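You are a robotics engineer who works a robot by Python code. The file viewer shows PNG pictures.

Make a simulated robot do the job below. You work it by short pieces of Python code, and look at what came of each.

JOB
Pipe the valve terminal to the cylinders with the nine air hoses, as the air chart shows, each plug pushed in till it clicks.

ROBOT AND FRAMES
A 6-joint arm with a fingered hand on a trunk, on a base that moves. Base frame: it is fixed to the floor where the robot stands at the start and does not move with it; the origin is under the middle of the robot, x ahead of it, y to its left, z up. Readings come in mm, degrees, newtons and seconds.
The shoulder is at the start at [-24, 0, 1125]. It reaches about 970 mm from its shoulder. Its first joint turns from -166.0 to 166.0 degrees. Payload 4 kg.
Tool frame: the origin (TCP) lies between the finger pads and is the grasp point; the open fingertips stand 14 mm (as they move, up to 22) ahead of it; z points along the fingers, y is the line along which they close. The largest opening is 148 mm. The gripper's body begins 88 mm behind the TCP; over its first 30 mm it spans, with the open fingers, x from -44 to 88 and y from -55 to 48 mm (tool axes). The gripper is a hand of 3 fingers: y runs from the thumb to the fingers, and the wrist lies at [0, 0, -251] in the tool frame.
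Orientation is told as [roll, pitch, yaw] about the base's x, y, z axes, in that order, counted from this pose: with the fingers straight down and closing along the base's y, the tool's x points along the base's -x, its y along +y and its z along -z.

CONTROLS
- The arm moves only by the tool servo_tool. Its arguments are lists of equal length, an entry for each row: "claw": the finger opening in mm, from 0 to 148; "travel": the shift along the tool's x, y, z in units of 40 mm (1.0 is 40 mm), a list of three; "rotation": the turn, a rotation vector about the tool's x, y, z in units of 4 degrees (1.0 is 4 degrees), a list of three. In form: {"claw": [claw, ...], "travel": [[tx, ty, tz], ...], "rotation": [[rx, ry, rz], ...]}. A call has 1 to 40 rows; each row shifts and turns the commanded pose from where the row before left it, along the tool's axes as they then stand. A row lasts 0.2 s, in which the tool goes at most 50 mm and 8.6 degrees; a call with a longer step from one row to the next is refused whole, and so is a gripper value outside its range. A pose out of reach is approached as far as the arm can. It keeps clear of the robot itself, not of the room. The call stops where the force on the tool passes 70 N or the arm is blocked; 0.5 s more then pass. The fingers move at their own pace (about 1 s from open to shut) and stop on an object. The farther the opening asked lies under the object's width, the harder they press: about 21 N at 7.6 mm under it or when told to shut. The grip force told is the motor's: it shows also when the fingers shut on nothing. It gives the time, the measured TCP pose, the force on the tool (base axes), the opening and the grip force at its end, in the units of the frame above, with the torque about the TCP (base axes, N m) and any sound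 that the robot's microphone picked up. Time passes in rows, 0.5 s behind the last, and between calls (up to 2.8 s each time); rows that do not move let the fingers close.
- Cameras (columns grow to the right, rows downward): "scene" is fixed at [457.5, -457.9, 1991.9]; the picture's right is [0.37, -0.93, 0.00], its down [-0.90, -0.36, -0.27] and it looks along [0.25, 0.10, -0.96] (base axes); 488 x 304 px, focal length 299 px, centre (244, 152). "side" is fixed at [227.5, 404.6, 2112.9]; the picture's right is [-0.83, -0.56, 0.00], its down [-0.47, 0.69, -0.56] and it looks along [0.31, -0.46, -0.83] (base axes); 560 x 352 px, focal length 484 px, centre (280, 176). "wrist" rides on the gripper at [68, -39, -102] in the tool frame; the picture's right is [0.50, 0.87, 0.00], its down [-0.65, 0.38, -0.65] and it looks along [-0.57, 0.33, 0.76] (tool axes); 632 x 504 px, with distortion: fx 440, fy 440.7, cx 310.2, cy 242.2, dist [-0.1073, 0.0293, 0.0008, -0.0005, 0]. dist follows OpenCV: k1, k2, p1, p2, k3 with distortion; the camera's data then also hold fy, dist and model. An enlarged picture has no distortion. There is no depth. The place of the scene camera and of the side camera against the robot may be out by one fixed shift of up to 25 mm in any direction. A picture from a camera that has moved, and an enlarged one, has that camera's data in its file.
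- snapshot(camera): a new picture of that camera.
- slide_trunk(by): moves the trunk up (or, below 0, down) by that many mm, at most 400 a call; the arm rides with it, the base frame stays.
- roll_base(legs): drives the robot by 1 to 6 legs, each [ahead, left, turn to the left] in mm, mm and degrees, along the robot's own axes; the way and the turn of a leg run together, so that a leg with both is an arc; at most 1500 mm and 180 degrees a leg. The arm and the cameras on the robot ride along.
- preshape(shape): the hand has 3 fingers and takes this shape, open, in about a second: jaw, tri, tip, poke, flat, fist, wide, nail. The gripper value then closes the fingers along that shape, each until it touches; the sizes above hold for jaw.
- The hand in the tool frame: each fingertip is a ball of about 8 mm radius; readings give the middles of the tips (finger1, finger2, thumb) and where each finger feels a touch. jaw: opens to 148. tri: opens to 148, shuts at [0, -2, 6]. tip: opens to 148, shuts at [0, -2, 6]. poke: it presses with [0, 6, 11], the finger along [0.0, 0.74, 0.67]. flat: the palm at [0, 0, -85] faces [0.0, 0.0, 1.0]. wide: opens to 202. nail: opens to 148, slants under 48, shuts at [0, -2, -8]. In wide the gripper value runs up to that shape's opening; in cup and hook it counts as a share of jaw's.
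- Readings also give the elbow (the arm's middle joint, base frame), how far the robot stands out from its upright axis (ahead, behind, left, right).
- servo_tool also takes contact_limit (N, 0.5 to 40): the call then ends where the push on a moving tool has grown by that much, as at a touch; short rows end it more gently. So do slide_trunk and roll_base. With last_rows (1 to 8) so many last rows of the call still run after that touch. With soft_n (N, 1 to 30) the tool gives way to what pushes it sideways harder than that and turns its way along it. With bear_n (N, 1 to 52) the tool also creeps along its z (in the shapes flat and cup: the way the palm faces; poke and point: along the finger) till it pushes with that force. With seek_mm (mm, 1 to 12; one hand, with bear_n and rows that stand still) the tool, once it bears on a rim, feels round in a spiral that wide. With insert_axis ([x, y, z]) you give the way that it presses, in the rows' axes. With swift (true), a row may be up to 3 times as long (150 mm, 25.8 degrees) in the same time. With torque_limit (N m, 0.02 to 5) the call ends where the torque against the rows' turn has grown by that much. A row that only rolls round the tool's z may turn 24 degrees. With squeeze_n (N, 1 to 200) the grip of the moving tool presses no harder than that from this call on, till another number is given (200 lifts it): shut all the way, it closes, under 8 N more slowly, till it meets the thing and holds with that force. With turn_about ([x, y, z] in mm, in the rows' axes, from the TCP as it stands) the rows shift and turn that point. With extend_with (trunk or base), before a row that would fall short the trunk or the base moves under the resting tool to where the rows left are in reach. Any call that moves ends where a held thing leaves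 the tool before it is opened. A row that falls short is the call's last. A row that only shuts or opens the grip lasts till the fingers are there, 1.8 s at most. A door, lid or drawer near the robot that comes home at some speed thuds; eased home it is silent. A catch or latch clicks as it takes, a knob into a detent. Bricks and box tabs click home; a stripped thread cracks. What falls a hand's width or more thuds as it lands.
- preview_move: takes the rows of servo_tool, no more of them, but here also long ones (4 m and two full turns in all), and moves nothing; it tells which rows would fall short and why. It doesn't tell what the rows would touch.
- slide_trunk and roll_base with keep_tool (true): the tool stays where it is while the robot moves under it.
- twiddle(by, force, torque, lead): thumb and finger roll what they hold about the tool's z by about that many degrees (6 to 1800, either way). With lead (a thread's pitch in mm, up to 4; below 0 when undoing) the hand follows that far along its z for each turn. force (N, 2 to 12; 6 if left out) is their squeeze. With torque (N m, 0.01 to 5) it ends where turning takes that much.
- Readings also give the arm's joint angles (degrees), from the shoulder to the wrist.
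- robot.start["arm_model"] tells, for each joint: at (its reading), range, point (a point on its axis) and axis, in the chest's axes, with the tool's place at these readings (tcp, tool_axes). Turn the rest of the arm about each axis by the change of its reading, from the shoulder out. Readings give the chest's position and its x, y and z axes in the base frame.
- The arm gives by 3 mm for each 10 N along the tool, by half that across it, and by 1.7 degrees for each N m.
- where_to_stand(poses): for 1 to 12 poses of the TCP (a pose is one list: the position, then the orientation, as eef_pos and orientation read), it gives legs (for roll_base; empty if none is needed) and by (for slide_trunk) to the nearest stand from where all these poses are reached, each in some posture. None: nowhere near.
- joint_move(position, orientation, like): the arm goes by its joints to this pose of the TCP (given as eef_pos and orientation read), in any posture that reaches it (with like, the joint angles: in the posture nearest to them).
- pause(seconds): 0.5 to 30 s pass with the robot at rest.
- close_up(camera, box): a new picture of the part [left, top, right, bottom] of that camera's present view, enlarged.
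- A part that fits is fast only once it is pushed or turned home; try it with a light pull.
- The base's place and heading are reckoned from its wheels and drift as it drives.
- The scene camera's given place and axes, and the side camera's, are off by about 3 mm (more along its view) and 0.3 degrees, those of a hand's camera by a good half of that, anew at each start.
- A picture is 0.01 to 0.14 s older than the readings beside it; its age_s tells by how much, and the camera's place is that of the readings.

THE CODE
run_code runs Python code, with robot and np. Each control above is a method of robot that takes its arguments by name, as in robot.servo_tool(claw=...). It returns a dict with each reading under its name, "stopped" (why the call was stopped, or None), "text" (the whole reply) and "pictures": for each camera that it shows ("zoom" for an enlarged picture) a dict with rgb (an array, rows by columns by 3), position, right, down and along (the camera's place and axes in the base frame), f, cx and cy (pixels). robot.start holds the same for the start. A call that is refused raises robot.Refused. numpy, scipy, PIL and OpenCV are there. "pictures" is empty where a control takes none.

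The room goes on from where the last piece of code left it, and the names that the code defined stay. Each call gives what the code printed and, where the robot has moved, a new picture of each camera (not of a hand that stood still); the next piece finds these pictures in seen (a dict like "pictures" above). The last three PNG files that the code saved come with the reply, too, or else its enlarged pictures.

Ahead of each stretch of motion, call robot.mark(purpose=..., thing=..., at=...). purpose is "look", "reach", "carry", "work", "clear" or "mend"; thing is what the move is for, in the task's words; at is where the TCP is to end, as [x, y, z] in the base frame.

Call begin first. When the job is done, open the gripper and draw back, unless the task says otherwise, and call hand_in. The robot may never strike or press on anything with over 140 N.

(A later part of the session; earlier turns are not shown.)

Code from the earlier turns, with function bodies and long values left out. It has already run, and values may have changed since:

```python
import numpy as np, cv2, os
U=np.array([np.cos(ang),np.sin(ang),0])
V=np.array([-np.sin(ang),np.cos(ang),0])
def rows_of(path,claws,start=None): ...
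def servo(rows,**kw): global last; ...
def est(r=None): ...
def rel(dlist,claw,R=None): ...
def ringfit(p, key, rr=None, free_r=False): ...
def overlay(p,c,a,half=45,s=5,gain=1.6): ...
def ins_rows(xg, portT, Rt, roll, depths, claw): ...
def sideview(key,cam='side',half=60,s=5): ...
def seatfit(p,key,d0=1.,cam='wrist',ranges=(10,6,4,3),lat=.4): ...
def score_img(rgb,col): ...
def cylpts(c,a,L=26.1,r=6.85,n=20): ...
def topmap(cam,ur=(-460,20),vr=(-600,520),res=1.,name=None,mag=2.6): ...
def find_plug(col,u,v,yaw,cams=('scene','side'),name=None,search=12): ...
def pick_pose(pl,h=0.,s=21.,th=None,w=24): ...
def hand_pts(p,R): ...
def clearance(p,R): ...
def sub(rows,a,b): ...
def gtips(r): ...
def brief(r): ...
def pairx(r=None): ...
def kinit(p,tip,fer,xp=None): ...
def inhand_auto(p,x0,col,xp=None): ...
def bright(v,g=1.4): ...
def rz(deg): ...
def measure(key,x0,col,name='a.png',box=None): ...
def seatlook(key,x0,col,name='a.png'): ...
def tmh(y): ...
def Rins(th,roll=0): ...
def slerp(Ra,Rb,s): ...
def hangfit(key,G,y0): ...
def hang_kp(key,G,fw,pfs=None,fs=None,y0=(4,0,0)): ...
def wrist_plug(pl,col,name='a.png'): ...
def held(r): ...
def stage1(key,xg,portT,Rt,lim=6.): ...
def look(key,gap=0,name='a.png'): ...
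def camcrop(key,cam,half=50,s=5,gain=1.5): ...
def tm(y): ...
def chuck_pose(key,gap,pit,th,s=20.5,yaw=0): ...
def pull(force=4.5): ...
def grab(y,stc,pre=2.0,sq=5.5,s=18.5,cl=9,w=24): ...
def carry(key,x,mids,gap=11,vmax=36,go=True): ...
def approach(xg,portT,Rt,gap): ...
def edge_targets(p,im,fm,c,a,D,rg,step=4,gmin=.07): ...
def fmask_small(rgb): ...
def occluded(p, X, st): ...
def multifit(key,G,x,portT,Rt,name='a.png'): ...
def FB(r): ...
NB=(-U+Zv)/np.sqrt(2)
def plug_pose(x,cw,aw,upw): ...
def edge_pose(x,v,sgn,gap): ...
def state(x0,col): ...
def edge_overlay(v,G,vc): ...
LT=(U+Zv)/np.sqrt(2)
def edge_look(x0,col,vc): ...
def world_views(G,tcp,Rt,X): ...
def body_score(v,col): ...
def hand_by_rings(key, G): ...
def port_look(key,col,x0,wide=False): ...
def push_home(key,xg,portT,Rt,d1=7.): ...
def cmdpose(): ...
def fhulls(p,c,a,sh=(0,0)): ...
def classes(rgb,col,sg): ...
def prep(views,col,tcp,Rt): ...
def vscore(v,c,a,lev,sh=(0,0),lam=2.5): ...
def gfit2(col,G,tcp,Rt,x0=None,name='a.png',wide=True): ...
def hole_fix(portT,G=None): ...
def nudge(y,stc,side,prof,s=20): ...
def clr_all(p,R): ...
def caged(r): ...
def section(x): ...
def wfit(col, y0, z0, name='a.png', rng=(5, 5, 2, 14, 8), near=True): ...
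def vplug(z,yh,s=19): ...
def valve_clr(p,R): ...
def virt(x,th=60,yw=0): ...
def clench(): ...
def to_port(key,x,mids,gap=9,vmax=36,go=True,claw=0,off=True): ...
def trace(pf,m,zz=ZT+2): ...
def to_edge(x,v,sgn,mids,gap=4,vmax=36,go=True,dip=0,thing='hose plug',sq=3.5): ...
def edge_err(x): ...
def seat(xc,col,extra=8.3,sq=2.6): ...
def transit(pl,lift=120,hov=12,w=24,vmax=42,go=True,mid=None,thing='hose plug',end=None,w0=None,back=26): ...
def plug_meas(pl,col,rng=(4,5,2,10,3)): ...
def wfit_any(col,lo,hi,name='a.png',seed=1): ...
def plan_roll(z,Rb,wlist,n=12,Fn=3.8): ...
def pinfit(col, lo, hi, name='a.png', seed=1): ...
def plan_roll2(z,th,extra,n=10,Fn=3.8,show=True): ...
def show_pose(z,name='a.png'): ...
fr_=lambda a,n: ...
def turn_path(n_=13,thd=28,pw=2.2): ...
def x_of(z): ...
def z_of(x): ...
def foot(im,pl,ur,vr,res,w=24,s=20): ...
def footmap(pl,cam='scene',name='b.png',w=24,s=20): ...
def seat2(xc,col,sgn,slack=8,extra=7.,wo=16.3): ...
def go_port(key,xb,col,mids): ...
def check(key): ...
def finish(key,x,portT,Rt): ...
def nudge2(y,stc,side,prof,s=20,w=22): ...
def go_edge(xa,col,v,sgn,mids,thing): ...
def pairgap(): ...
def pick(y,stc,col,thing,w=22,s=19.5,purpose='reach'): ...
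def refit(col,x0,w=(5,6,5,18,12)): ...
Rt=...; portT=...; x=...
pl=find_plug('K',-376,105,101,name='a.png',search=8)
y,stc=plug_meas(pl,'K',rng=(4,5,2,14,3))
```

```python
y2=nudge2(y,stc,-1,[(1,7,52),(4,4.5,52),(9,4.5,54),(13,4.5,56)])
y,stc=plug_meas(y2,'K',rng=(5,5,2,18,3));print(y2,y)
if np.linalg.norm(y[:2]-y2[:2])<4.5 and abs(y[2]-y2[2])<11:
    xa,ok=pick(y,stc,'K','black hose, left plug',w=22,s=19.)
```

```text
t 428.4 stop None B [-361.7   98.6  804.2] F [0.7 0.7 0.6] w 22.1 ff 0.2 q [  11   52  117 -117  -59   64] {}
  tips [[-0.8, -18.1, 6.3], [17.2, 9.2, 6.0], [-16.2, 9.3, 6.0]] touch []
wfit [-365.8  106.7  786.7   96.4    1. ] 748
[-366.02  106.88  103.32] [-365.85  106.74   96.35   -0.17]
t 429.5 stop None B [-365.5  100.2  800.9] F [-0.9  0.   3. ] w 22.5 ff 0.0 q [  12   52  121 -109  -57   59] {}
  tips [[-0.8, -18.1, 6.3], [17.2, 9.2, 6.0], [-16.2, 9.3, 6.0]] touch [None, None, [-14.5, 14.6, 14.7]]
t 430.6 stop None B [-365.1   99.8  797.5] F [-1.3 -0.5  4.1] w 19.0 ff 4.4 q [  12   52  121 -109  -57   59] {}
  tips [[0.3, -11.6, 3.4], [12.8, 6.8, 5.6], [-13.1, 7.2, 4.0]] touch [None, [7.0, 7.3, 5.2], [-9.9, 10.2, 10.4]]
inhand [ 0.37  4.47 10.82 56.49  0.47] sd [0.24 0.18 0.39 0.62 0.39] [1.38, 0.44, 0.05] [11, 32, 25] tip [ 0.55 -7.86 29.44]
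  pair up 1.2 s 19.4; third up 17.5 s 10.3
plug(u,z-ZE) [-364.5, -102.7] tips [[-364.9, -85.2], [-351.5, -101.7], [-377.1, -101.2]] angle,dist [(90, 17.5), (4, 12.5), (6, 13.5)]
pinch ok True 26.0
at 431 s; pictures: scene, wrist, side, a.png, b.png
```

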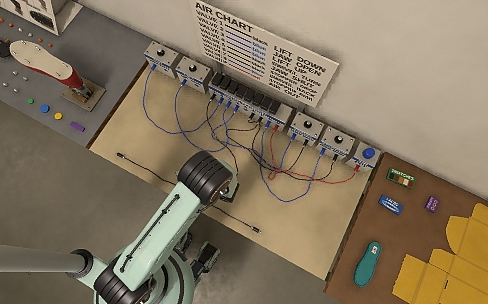

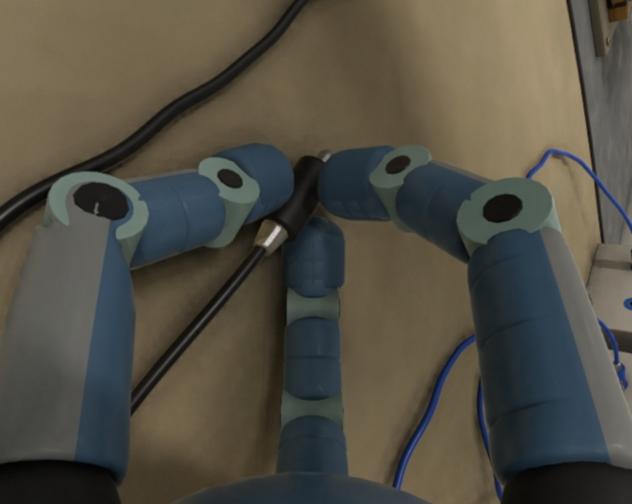

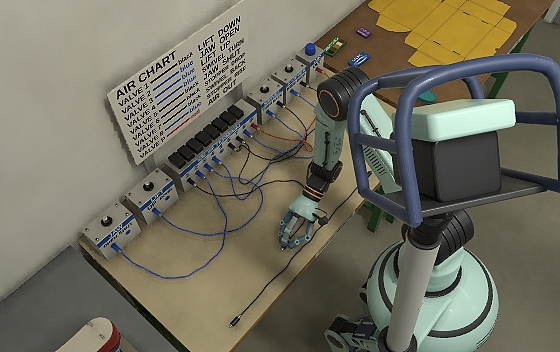

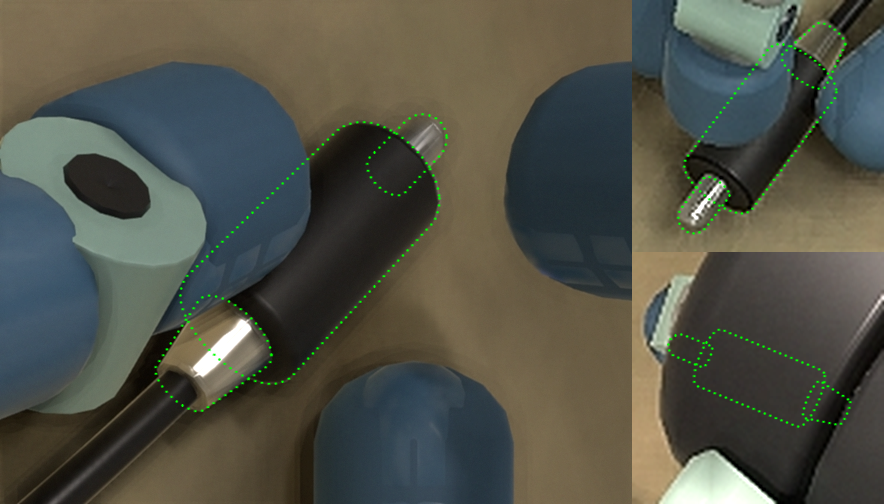

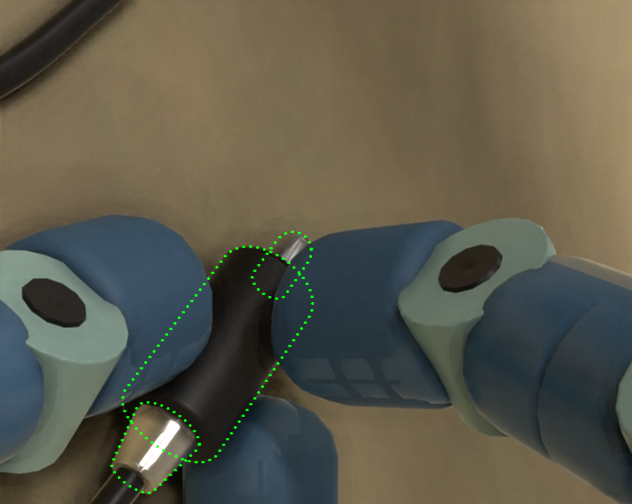

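```python
xc=go_edge(xa,'K',252,+1,[(-320,128,880,.25),(-150,215,932,.62),(-58,244,934,.87)],'black hose plug')
```

```text
15 jmin [  -5.   37.   76. -110.  -59.   52.    0.] jmax [ 13.  58. 125. -83. -55.  61.   0.] dq [2. 5. 6. 4. 1. 4. 0.] clear [105, 76, 46, 16, -7, -10] valves 22
t 434.1 stop None B [-14.9 244.7 906.1] F [-0.3 -0.5 -0.4] w 15.3 ff 2.9 q [ -5  58  76 -82 -55  52] {}
  tips [[-0.1, -10.7, 3.4], [12.5, 7.1, 6.5], [-13.0, 6.9, 5.1]] touch [None, [6.8, 9.1, 7.0], [-7.9, 8.9, 5.5]]
[-14.3 244.8 906.1] [-15.1 245.2 905. ]
inhand [ 0.27  5.73 12.72 56.28  1.83] sd [0.22 0.17 0.37 0.49 0.33] [0.51, 0.05, 0.08] [12, 31, 24] tip [ 0.98 -6.66 31.29]
  pair up 2.8 s 19.5; third up 18.8 s 11.7
gap 2.9 lat 1.3 dir [0.   1.   0.05]
plug(u,z-ZE) [-5.9, 7.8] tips [[-19.6, 20.9], [1.2, 18.0], [-17.4, 0.6]] angle,dist [(90, 18.8), (9, 12.7), (15, 13.4)]
[2.7 1.1 2.8]
at 434 s; pictures: scene, wrist, side, a.png
```

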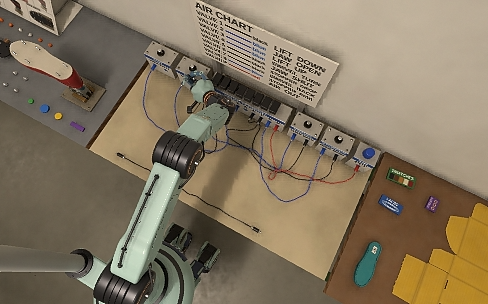

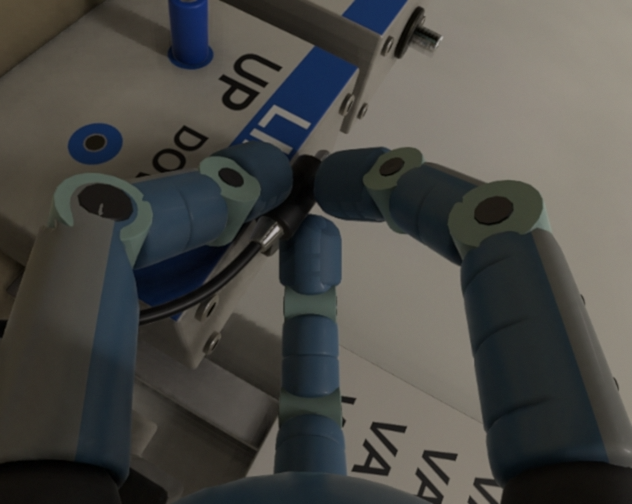

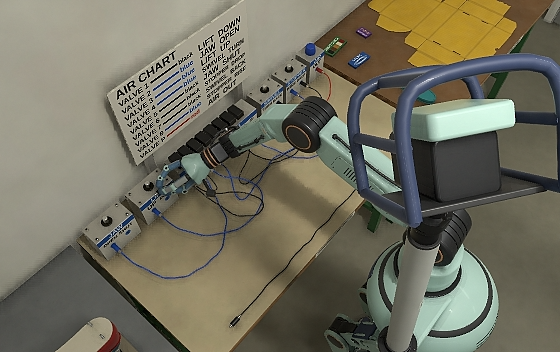

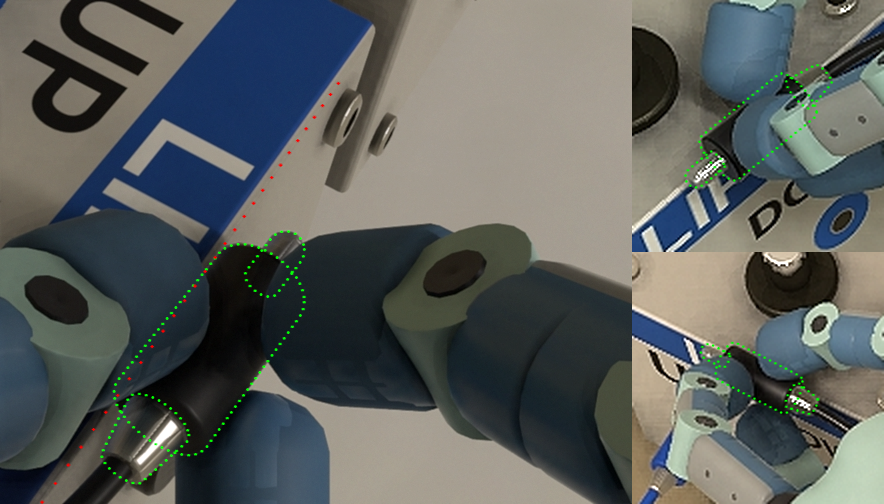

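```python
xb=seat2(xc,'K',+1,slack=2,extra=7.6)
```

```text
t 435.8 stop None B [ -7.5 242.8 897.8] F [-1.8 -0.8  1.3] w 13.6 ff 2.2 q [ -5  60  74 -83 -55  53] {}
  tips [[-0.1, -13.6, 5.1], [12.6, 7.2, 5.9], [-13.1, 7.1, 6.0]] touch [[1.7, -8.6, 8.0], [6.5, 3.3, 6.0], [-7.4, 5.1, 2.2]]
wfit [ -3.8 251.3 896.2  76.5   5.8] 574 touch s [np.float64(10.6), np.float64(16.4), np.float64(23.8)] dir [0.23 0.97 0.1 ] in hand [ 1.1 -1.9  8.8] [ 0.24 -0.43  0.87]
[ 1.1 -1.9  8.8 63.6 13.6]
plug(u,z-ZE) [-3.8, 5.9] tips [[-13.0, 13.5], [8.7, 9.7], [-9.4, -8.5]] angle,dist [(89, 12.2), (-35, 14.4), (-22, 14.0)]
at 436 s; pictures: scene, wrist, side, a.png
```

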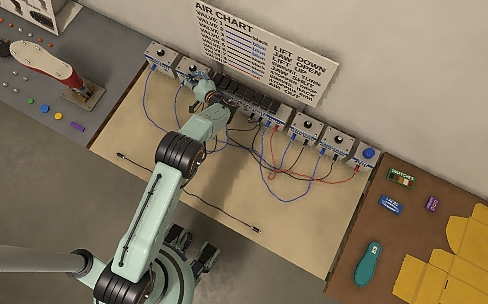

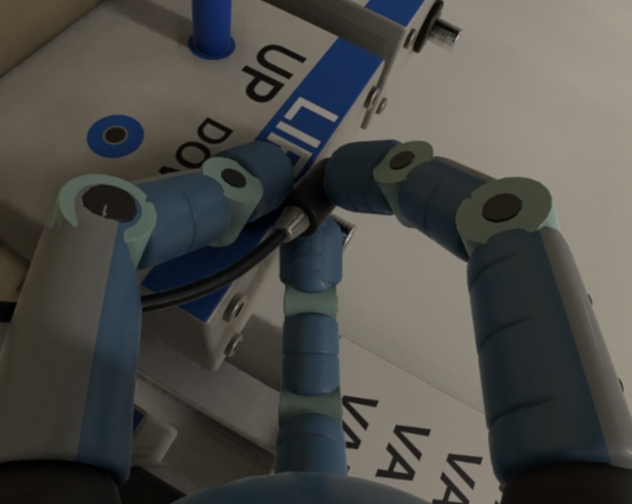

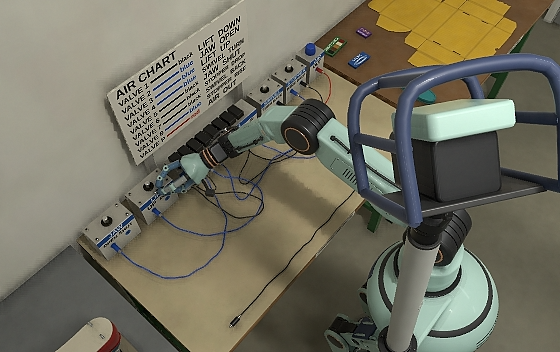

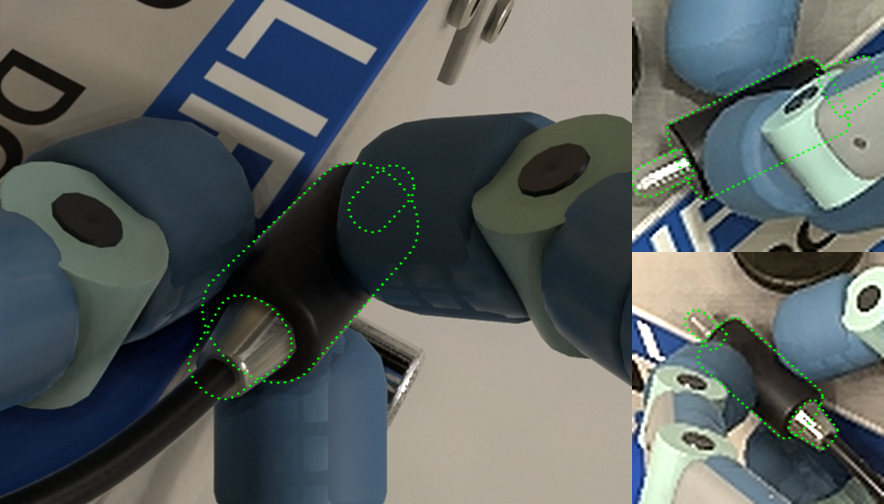

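```python
res=go_port('LD',xb,'K',[(-42,243,912,.15),(-68,237,878,.62)])
if res: x,portT,Rt=res
```

```text
t 436.7 stop None B [ -7.5 243.1 898.1] F [0.3 1.2 2.1] w 12.3 ff 16.1 q [ -5  60  74 -83 -55  53] {}
  tips [[-0.1, -13.7, 5.0], [11.9, 5.7, 4.8], [-10.5, 4.9, 4.8]] touch [[1.4, -7.3, 6.8], [7.3, 2.5, 5.2], [-4.7, 4.2, 2.6]]
17 jmin [-28.  52.  73. -83. -67.  38.   0.] jmax [ -5.  61. 108.  26. -55.  53.   0.] dq [ 3.  3.  8. 11.  3.  4.  0.] clear [-10, -10, -10, -10, 3, 19, 28, 32, 36, 41, 45, 46, 47, 44, 38, 27, 19] 27 valves 12
t 440.6 stop None B [-40.2 237.8 833.6] F [-0.3  0.6 -0.4] w 11.8 ff 14.4 q [-28  61  97  27 -59  50] {}
  tips [[-0.5, -10.8, 5.6], [11.0, 7.0, 6.6], [-10.5, 4.9, 4.8]] touch [[-0.5, -6.4, 6.1], [7.4, 3.6, 5.5], [-5.9, 4.7, 4.8]]
rings []
gfit2 [ 1.4 -1.1  9.5 74.2  5.8] z [ 0.7 -0.3  4.2 74.2  5.8  0.2  0.4  0.4  0.6] score 536 finger s [14.3, 17.0, 20.3] tip [ 3.7 -7.1 30.9]
port-tip [ 8.37  1.15 -1.5 ] dir [ 1.   -0.03 -0.04]
hole off [-0.01 -0.63] axes [5.5 7.2]
plug(u,z-ZE) [-30.7, -58.7] tips [[-31.5, -48.2], [-35.3, -65.7], [-37.8, -62.7]] angle,dist [(82, 10.6), (-37, 12.2), (-20, 12.2)]
at 441 s; pictures: scene, wrist, side, a.png
```

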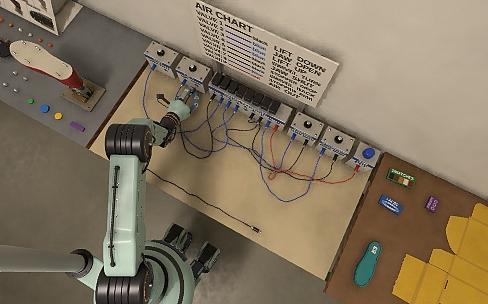

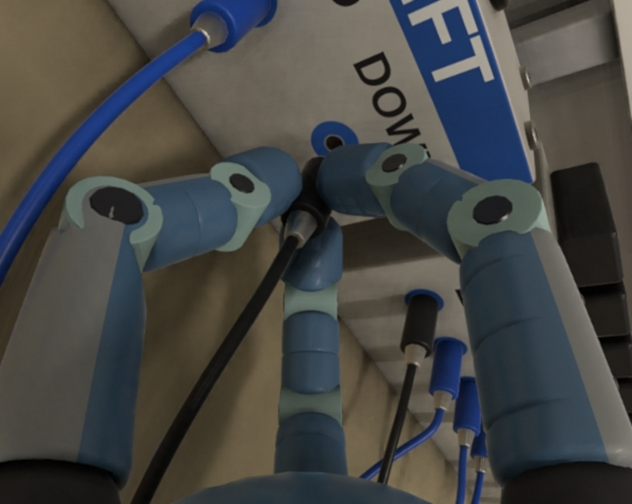

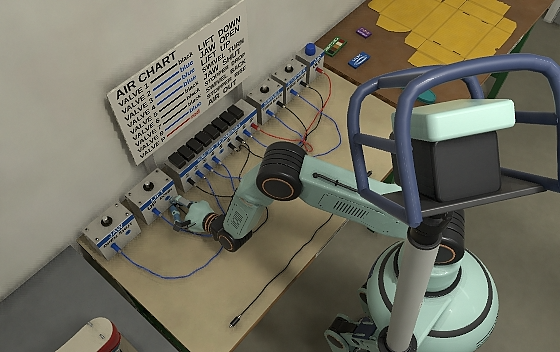

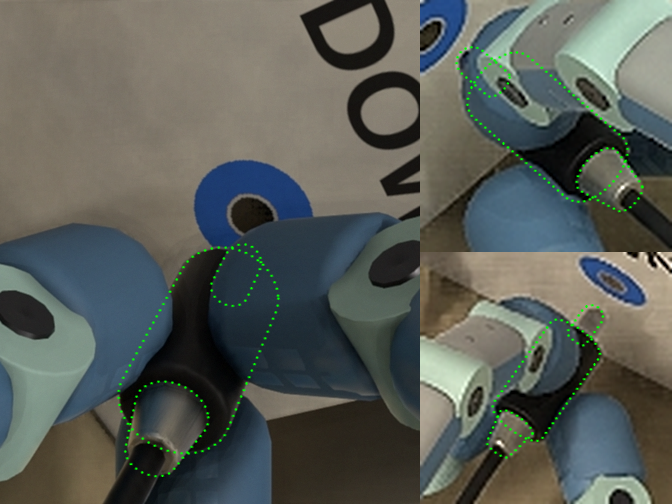

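```python
finish('LD',x,portT,Rt)
```

```text
t 442.2 stop None B [-27.6 237.6 831.7] F [-6.6 -0.1  0.4] w 12.5 ff 21.3 q [-27  63  95  23 -61  51] {}
  tips [[-0.5, -10.8, 5.6], [10.5, 6.0, 5.3], [-10.5, 4.9, 4.8]] touch [[-1.0, -6.7, 6.4], [7.2, 4.2, 4.9], [-6.0, 4.4, 4.0]]
t 443.0 stop None B [-20.8 237.1 832. ] F [-9.3 -0.1  3.4] w 13.4 ff 20.6 q [-26  63  93  23 -60  51] {'heard': 'snap'}
  tips [[-0.7, -11.0, 3.8], [10.5, 6.0, 5.3], [-10.8, 6.6, 4.7]] touch [[-0.4, -6.6, 5.8], [6.9, 4.0, 4.9], [-5.1, 4.2, 3.2]]
t 443.9 stop None B [-22.3 237.1 831.5] F [3.8 1.5 2.3] w 12.7 ff 21.1 q [-27  63  94  23 -60  51] {}
  tips [[-0.4, -11.2, 4.9], [10.5, 6.0, 5.3], [-10.8, 6.6, 4.7]] touch [[-0.1, -6.6, 5.6], [6.4, 4.3, 5.1], [-5.4, 4.6, 3.2]]
pull 3.8 True
at 444 s; pictures: scene, wrist, side, a.png, b.png, c.png
```

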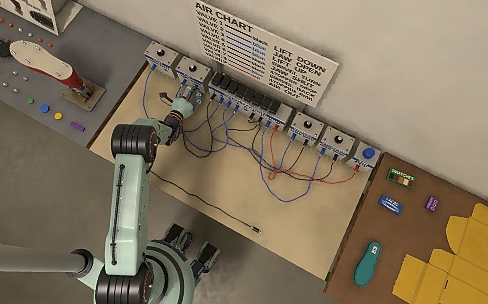

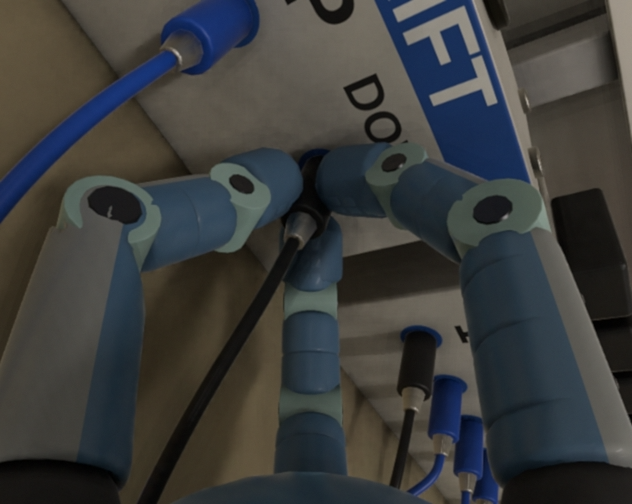

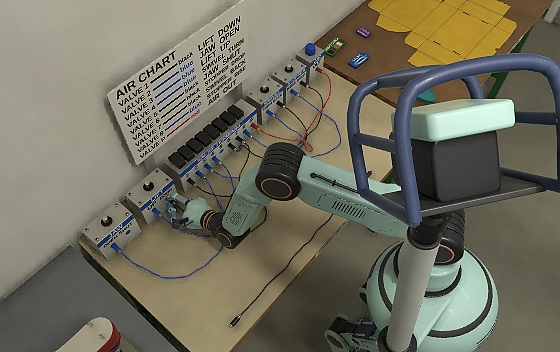

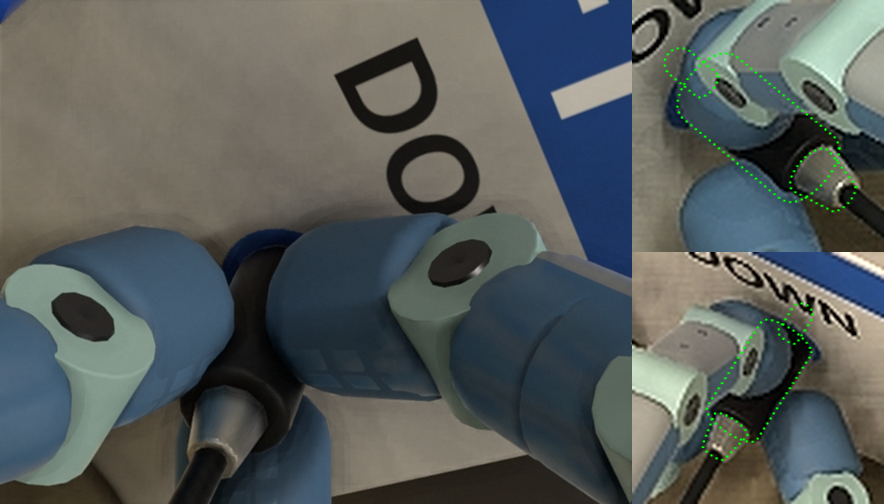

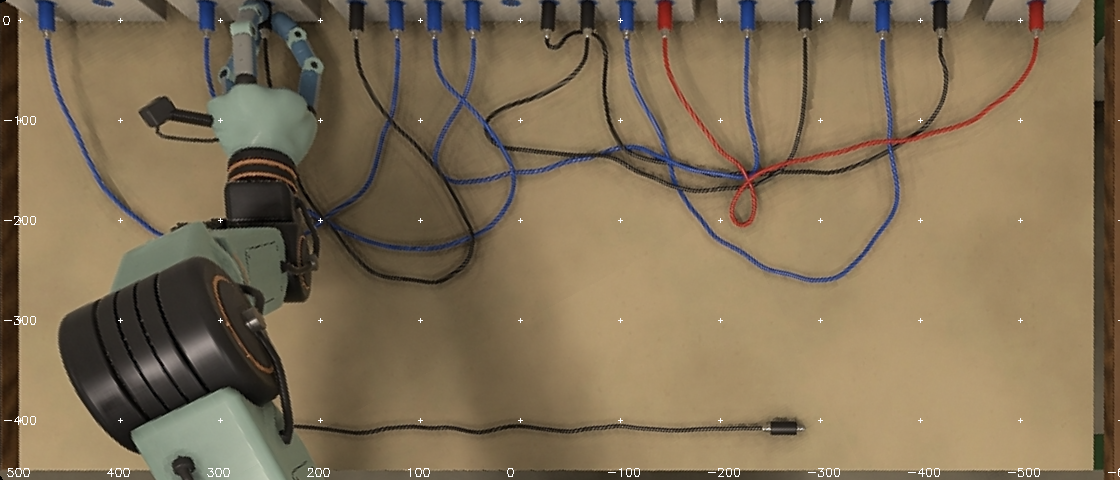

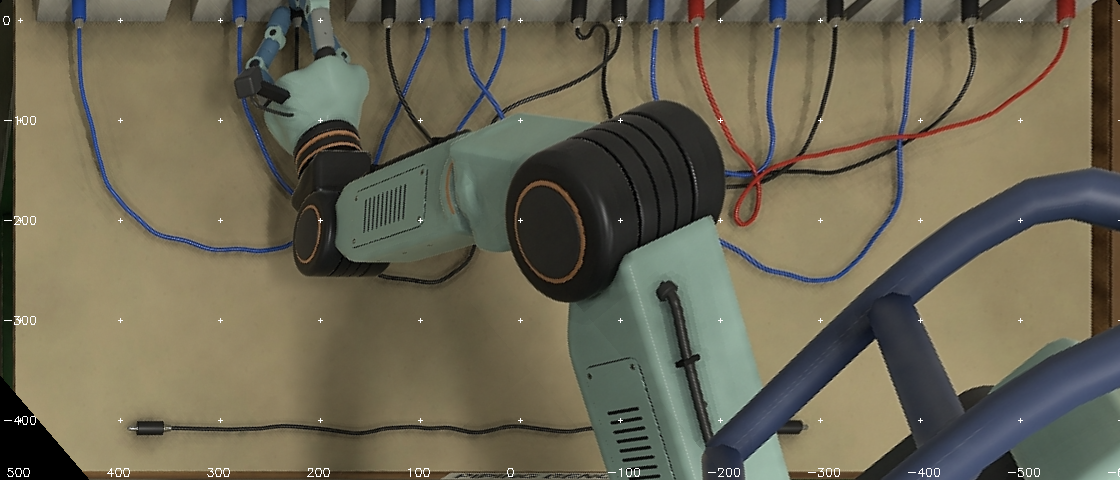

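```python
pl=find_plug('K',-407,-264,-89,name='a.png',search=8,cams=('scene',));print(pl)
footmap(pl,w=22)
transit(pl,hov=13,w=22,w0=21,back=32,go=False);
```

```text
scene [-406.9 -262.9  -89.5] fill 0.33 edge [-407.9 -262.9  -89.7] [0.69, 0.35, 0.39] [7, 22, 4]
[-407.94 -262.95  -89.66]
21 jmin [-32.  38.  93.  23. -65.  47.   0.] jmax [  5.  63. 138.  83. -57.  74.   0.] dq [ 5.  5.  6. 10.  3.  4.  0.] clear 47 62
at 444 s; pictures: a.png, b.png
```

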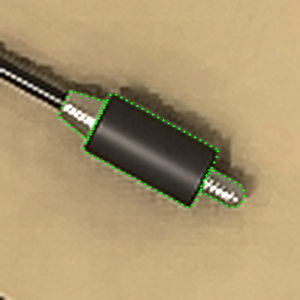

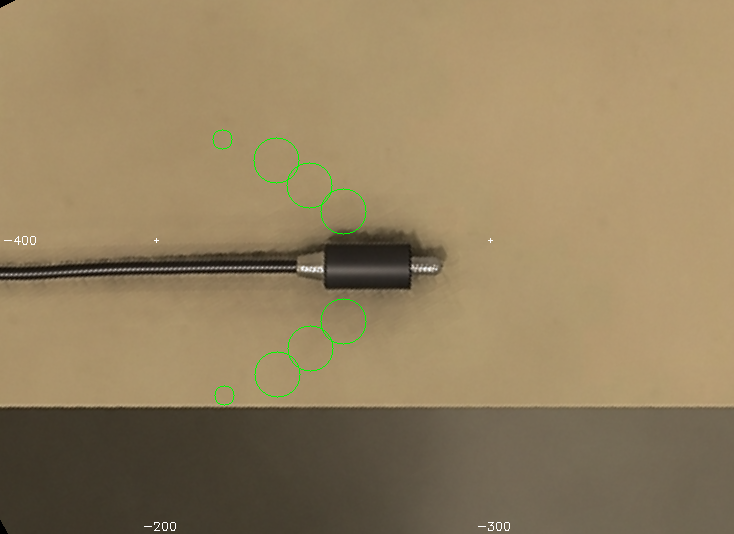

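```python
robot.mark(purpose='clear',thing='black hose plug in LIFT DOWN',at=(est()[0]-U*32).tolist())
transit(pl,hov=13,w=22,w0=21,back=32,thing='last black hose, right plug')
y,stc=plug_meas(pl,'K');print(y)
```

```text
21 jmin [-32.  38.  93.  23. -65.  47.   0.] jmax [  5.  63. 138.  83. -57.  74.   0.] dq [ 5.  5.  6. 10.  3.  4.  0.] clear 47 62
t 448.5 stop None B [-410.2 -251.4  818.4] F [ 0.  -0.4 -0.2] w 22.0 ff 0.1 q [  4  48 136  77 -57  74] {}
  tips [[-0.5, -18.7, 5.7], [15.7, 9.5, 5.8], [-17.7, 9.2, 6.4]] touch []
[-410.1 -251.5  818. ] [-408.  -255.2  813. ]
wfit [-409.8 -263.8  785.5  -88.6    2.5] 225
[-409.82 -263.77  -88.57   -1.32]
at 449 s; pictures: scene, wrist, side, a.png
```

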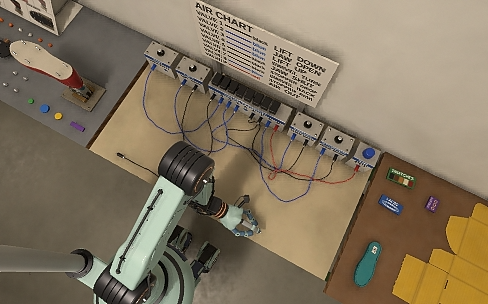

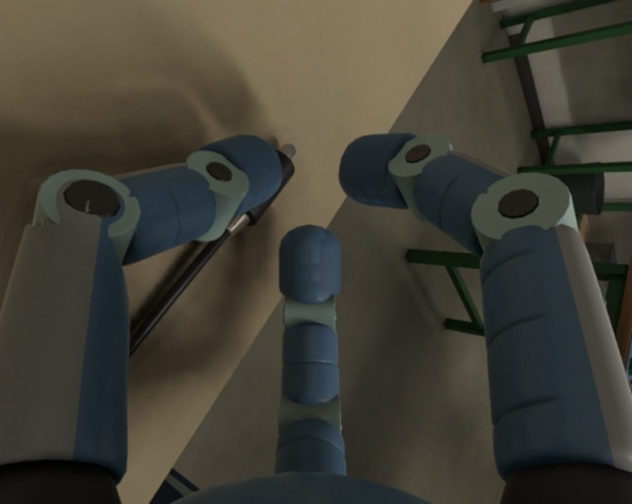

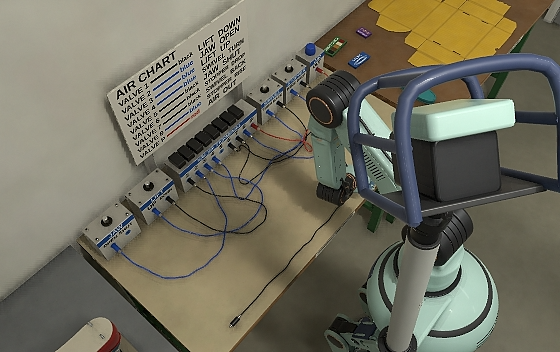

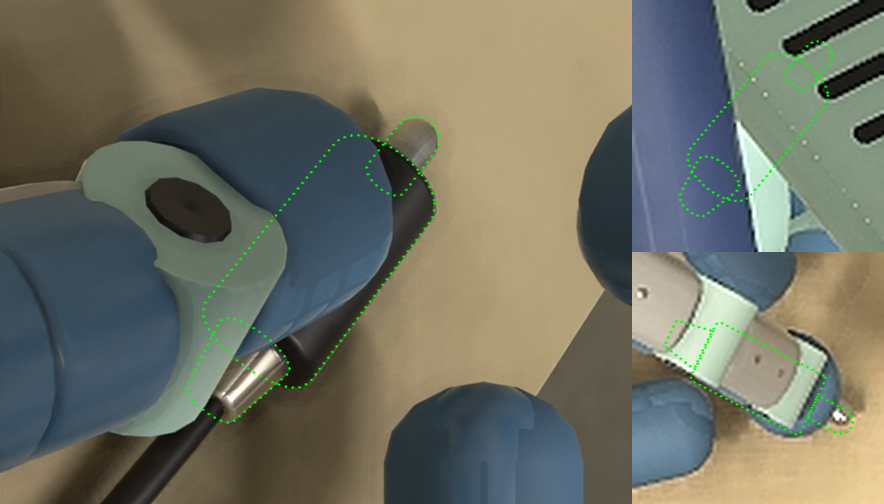

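```python
y=np.array([-408.7,-263.6,-88.8,0]);ph,Rh=pick_pose(y,9,s=19.5);p0,Ra=stc
robot.mark(purpose='reach',thing='last black hose, right plug',at=pick_pose(y,0,s=19.5)[0].tolist())
r=servo(rows_of([(p0+(ph-p0)*f*np.array([1,1,f]),slerp(Ra,Rh,f)) for f in (.65,1)],22,stc))
y,stc=plug_meas(y,'K');print(y)
if np.linalg.norm(y[:2]-[-408.7,-263.6])<2.5 and abs(y[2]+88.8)<4:
    xa,ok=pick(y,stc,'K','last black hose, right plug',w=22,s=19.)
```

```text
t 449.3 stop None B [-407.1 -259.6  808.7] F [-0.2 -0.3 -0.3] w 22.0 ff 0.0 q [  6  50 135  75 -58  75] {}
  tips [[-0.5, -18.7, 5.7], [15.7, 9.5, 5.8], [-17.7, 9.2, 6.4]] touch []
wfit [-408.6 -264.9  786.6  -88.5    2.1] 391
[-408.57 -264.86  -88.55   -0.24]
t 450.4 stop None B [-408.7 -257.7  798.2] F [ 0.5 -1.   5. ] w 22.3 ff 0.1 q [  5  52 134  73 -59  77] {}
  tips [[-0.5, -18.7, 5.7], [16.1, 8.8, 6.0], [-15.3, 8.9, 4.5]] touch [None, [18.4, 15.5, 10.6], [-14.3, 13.7, 13.4]]
t 451.4 stop None B [-408.7 -257.8  797.8] F [1.3 0.3 4.1] w 16.8 ff 4.2 q [  5  52 134  73 -59  77] {}
  tips [[0.7, -10.3, 2.5], [13.4, 5.3, 4.5], [-12.2, 6.2, 4.8]] touch [None, [8.0, 7.0, 5.6], [-8.4, 9.3, 10.2]]
inhand [ 1.3   4.71 10.55 56.38 -0.91] sd [0.29 0.22 0.47 0.65 0.45] [0.49, 0.5, 0.15] [13, 21, 24] tip [ 0.95 -7.66 29.15]
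  pair up 2.4 s 18.5; third up 17.0 s 11.4
plug(u,z-ZE) [-410.0, -102.5] tips [[-409.5, -85.5], [-422.2, -99.7], [-396.7, -100.6]] angle,dist [(88, 17.0), (14, 12.3), (7, 13.7)]
pinch ok True 25.6
at 451 s; pictures: scene, wrist, side, a.png, b.png
```

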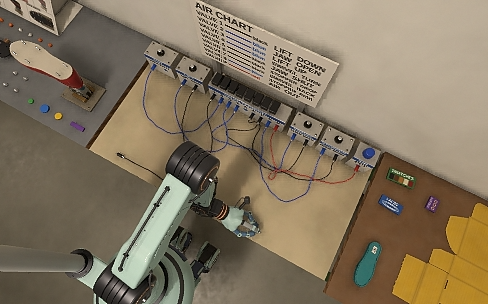

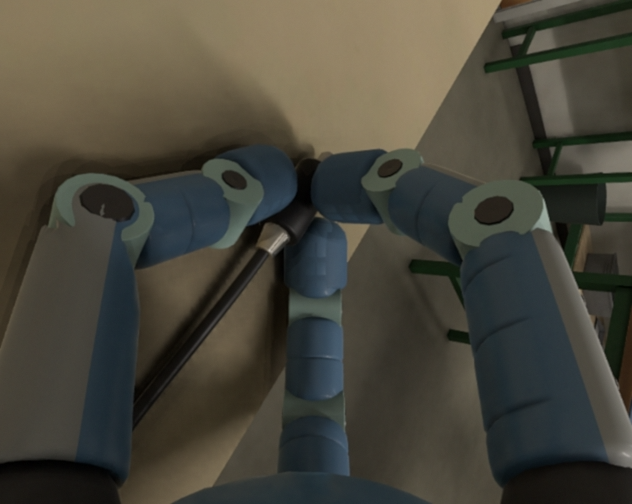

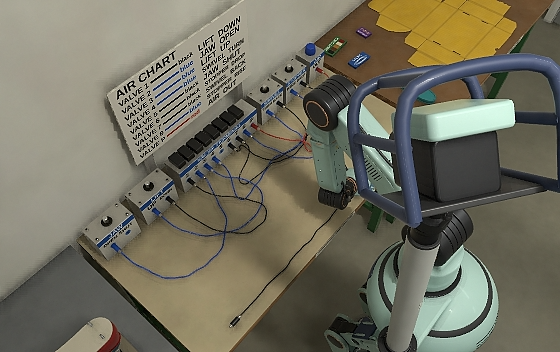

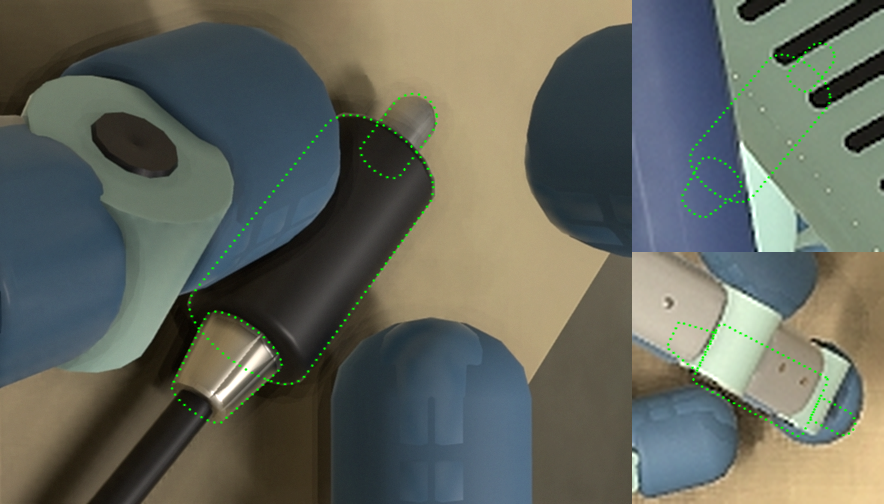

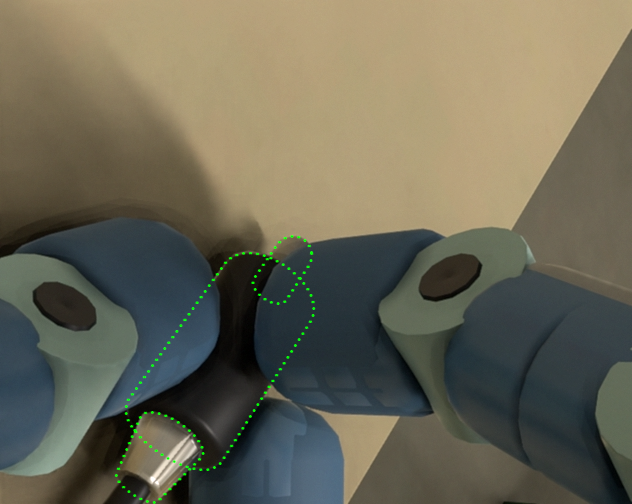

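```python
xc=go_edge(xa,'K',-260,-1,[(-360,-257,880,.2),(-160,-255,935,.6),(-55,-256,934,.85)],'black hose plug')
```

```text
15 jmin [  2.  35.  76.  74. -59.  61.   0.] jmax [  5.  58. 137.  87. -56.  76.   0.] dq [0. 5. 7. 2. 1. 4. 0.] clear [114, 81, 47, 16, -6, -10] valves 21
t 454.9 stop None B [ -13.1 -252.8  905.7] F [-0.3  0.5  0.6] w 13.4 ff 2.7 q [  2  58  76  84 -56  68] {}
  tips [[-0.0, -9.5, 4.3], [13.4, 7.4, 6.4], [-12.3, 7.3, 5.7]] touch [None, [7.4, 8.6, 6.4], [-5.7, 8.6, 6.5]]
[ -12.3 -253.8  905.9] [ -13.9 -253.5  906.2]
inhand [ 1.08  6.57 13.36 53.79 -2.21] sd [0.26 0.21 0.44 0.62 0.43] [0.33, 0.49, 0.24] [15, 26, 27] tip [ 0.22 -6.61 31.37]
  pair up 3.7 s 19.4; third up 18.3 s 10.8
gap 0.3 lat 1.2 dir [-0.02 -1.    0.07]
plug(u,z-ZE) [-4.2, 5.8] tips [[-16.4, 19.7], [-15.1, -0.7], [2.8, 17.7]] angle,dist [(85, 18.3), (18, 12.5), (14, 14.2)]
[-0.2  0.9  3.7]
at 456 s; pictures: scene, wrist, side, a.png
```

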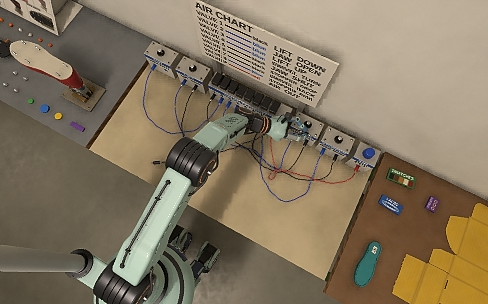

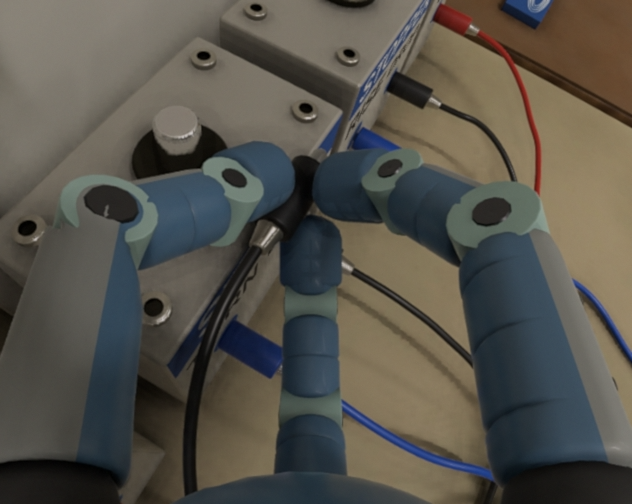

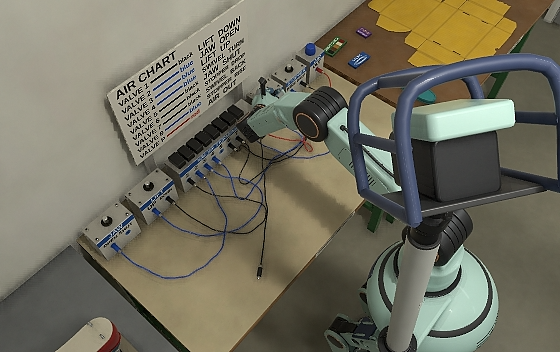

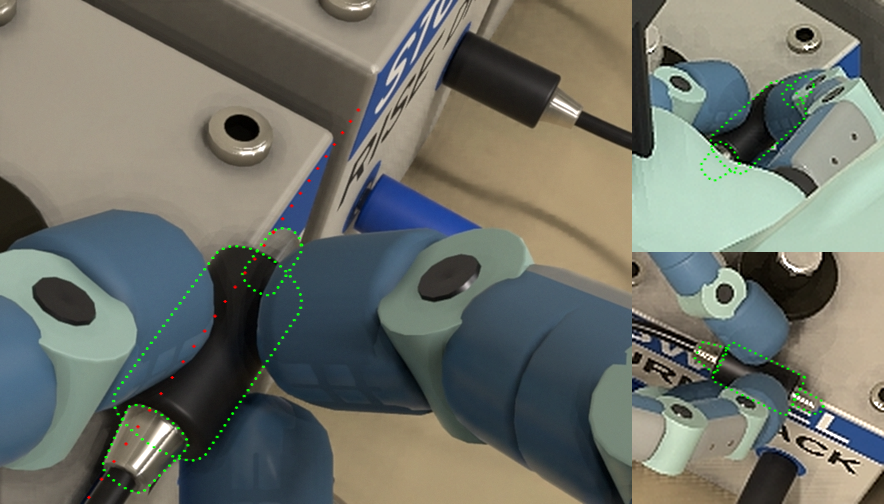

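```python
def seat3(xc,col,sgn,slack=8,extra=7.,wo=16.3,dg=0,dl=0):
    g,l,u=edge_err(xc);g+=dg;l+=dl;d=u+extra-.5;S=-V*sgn*slack
    robot.mark(purpose='work',thing='hose plug (seat it in the fingers)',at=(est()[0]-NB*(g+d)+S).tolist())
    first=[S*.7-LT*l*.7,S*.3-LT*l*.3-NB*(g+.3)] if slack>3 else [S-LT*l-NB*(g+.3)]
    r=servo(rel(first+[-NB*d*.25,-NB*d*.4,-NB*d*.3,-NB*d*.05,[0,0,0]],[9]*len(first)+[wo,wo,wo,9,9]),squeeze_n=2.5)
    return refit(col,np.array([.3,-2,9.5,57,0]))
xb=seat3(xc,'K',-1,slack=8,extra=7.2,dg=1.1,dl=-1.)
```

```text
t 457.7 stop None B [  -6.  -244.3  898.3] F [-0.6 -0.2  0.8] w 13.4 ff 2.5 q [  1  59  74  85 -57  67] {}
  tips [[0.5, -12.4, 4.8], [11.8, 6.7, 4.9], [-12.3, 7.3, 5.7]] touch [[-1.1, -6.4, 6.4], [6.3, 4.8, 2.2], [-6.0, 4.6, 6.1]]
wfit [  -1.1 -252.2  897.3  -71.5    1.9] 795 touch s [np.float64(14.4), np.float64(23.8), np.float64(17.2)] dir [ 0.32 -0.95  0.03] in hand [-2.2 -1.1  9.6] [-0.25 -0.34  0.91]
[ -2.2  -1.1   9.6  69.5 -14.5]
plug(u,z-ZE) [-1.1, 7.0] tips [[-11.5, 13.7], [-8.2, -5.8], [9.6, 10.5]] angle,dist [(84, 12.5), (-20, 13.1), (-35, 13.1)]
at 458 s; pictures: scene, wrist, side, a.png
```

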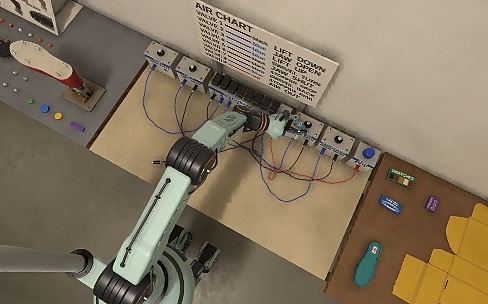

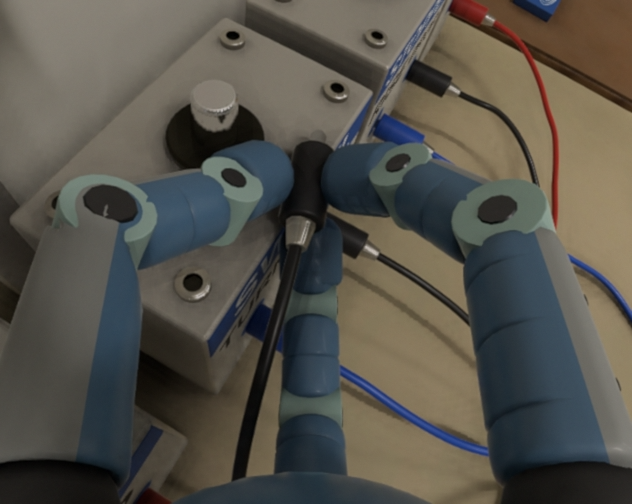

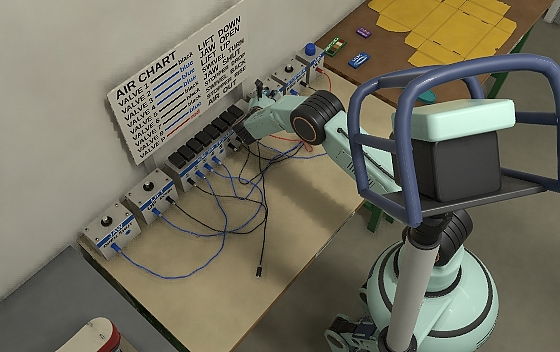

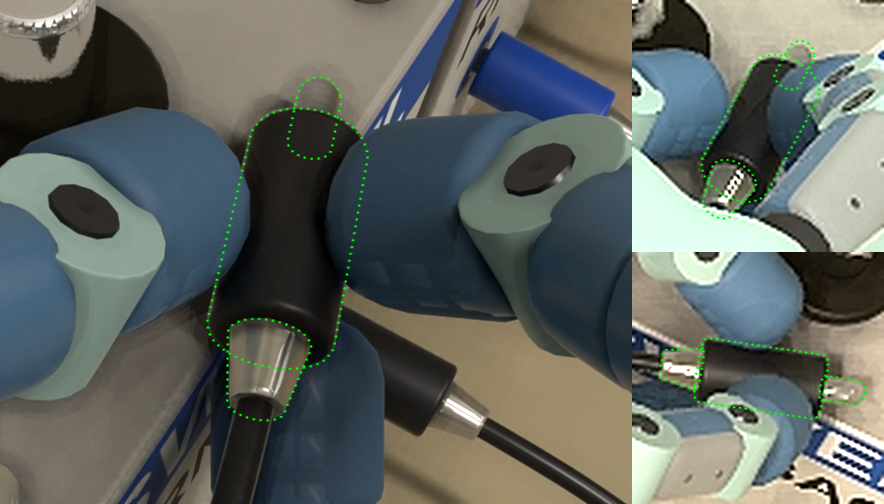

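```python
res=go_port('5',xb,'K',[(-44,-222,914,.12),(-85,-100,900,.6),(-72,-15,868,.9)])
if res: x,portT,Rt=res
```

```text
t 459.0 stop None B [  -5.9 -244.3  898.1] F [ 0.6 -0.1  0.7] w 13.4 ff 13.2 q [  1  59  74  85 -57  67] {}
  tips [[0.1, -11.7, 4.1], [10.8, 5.2, 5.2], [-12.5, 6.7, 5.0]] touch [[-0.1, -6.8, 6.0], [6.6, 2.9, 3.0], [-6.7, 4.2, 6.0]]
17 jmin [ -6.  50.  74.   8. -73.  58.   0.] jmax [  1.  59. 119.  86. -57.  80.   0.] dq [1. 4. 9. 9. 3. 5. 0.] clear [-10, -10, -10, -10, 9, 26, 38, 45, 52, 58, 62, 65, 64, 57, 45, 28, 20] 27 valves 11
t 462.9 stop None B [-38.9  -1.6 833.1] F [ 0.  -0.2 -0.3] w 12.8 ff 21.0 q [ -4  58 109   8 -67  57] {}
  tips [[0.9, -11.3, 4.6], [10.4, 4.6, 4.8], [-11.1, 6.5, 4.4]] touch [[0.6, -5.6, 4.6], [6.8, 3.6, 3.9], [-7.2, 4.1, 5.2]]
rings [('5', [0.4, 0.3, 2.1])]
gfit2 [-1.1 -0.7  9.2 75.7 -7.9] z [-0.5  0.1  4.8 75.7 -7.9  0.   0.1 -0.3  0.3] score 560 finger s [15.1, 20.1, 17.9] tip [-4.2 -6.1 30.6]
port-tip [ 8.78 -1.83  0.74] dir [ 0.99  0.08 -0.06]
hole off [0.03 0.24] axes [6.  7.7]
plug(u,z-ZE) [-30.2, -58.9] tips [[-31.4, -47.4], [-36.6, -62.4], [-36.4, -64.5]] angle,dist [(83, 11.5), (-19, 11.4), (-30, 12.3)]
at 463 s; pictures: scene, wrist, side, a.png
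```

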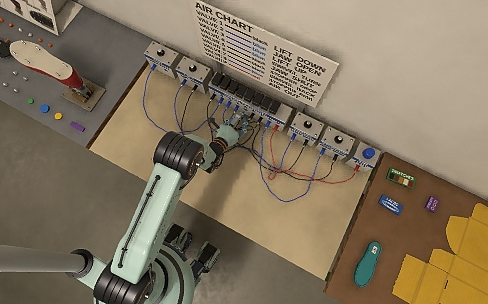

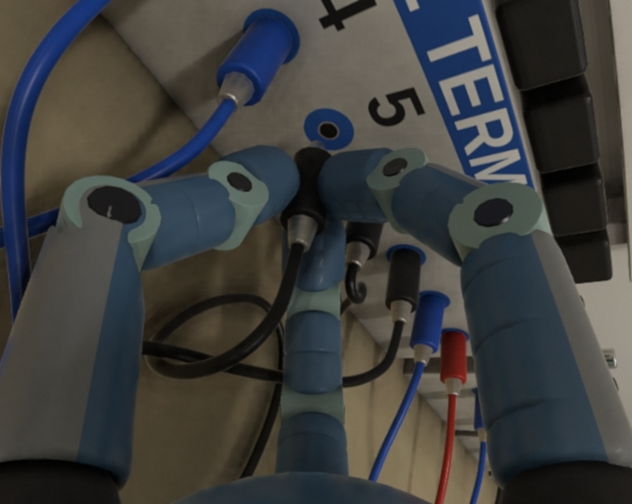

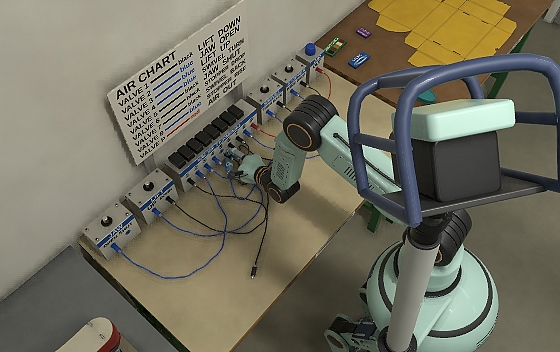

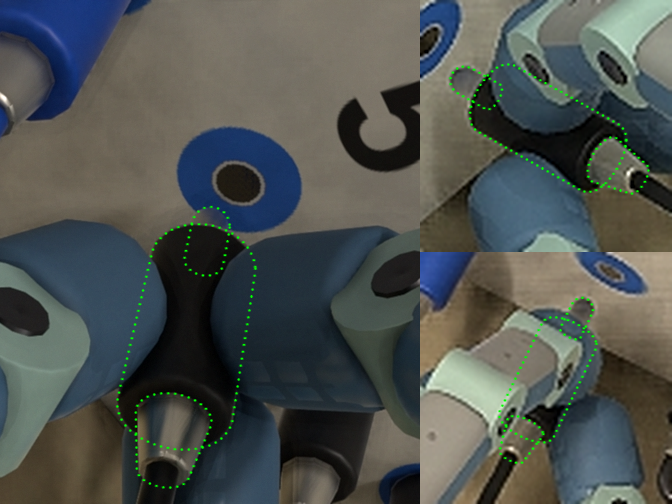

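```python
finish('5',x,portT,Rt)
```

```text
t 464.7 stop None B [-28.6  -0.  833. ] F [-8.   0.4 -0.2] w 12.9 ff 20.6 q [ -7  60 105  15 -68  56] {}
  tips [[0.9, -11.3, 4.6], [10.4, 4.6, 4.8], [-11.1, 6.5, 4.4]] touch [[0.8, -6.9, 4.6], [5.8, 3.3, 4.3], [-7.4, 3.9, 3.9]]
t 465.7 stop None B [-24.5   1.2 833.4] F [-15.4  -0.2   1.5] w 13.3 ff 20.8 q [ -7  60 104  15 -68  56] {}
  tips [[1.1, -11.9, 4.7], [10.4, 5.0, 4.0], [-10.4, 6.0, 4.8]] touch [[0.7, -6.5, 6.1], [6.6, 3.2, 4.2], [-6.1, 4.0, 4.3]]
t 466.5 stop None B [-20.9   0.2 833.2] F [-13.9   0.8   0.4] w 13.2 ff 20.9 q [ -7  60 104  15 -67  56] {'heard': 'snap'}
  tips [[0.8, -10.2, 3.1], [11.9, 4.0, 4.6], [-11.2, 6.6, 5.5]] touch [[1.2, -6.6, 5.2], [6.2, 2.9, 3.5], [-6.5, 4.2, 5.0]]
t 467.5 stop None B [-21.7  -0.1 832.3] F [ 3.9 -0.3  1.3] w 12.8 ff 21.6 q [ -7  60 104  14 -68  56] {}
  tips [[0.8, -10.2, 3.1], [11.3, 4.1, 5.1], [-11.2, 6.6, 5.5]] touch [[0.9, -6.1, 4.9], [6.3, 3.5, 4.2], [-7.1, 4.8, 4.6]]
pull 3.9 True
at 468 s; pictures: scene, wrist, side, a.png, b.png, c.png
```

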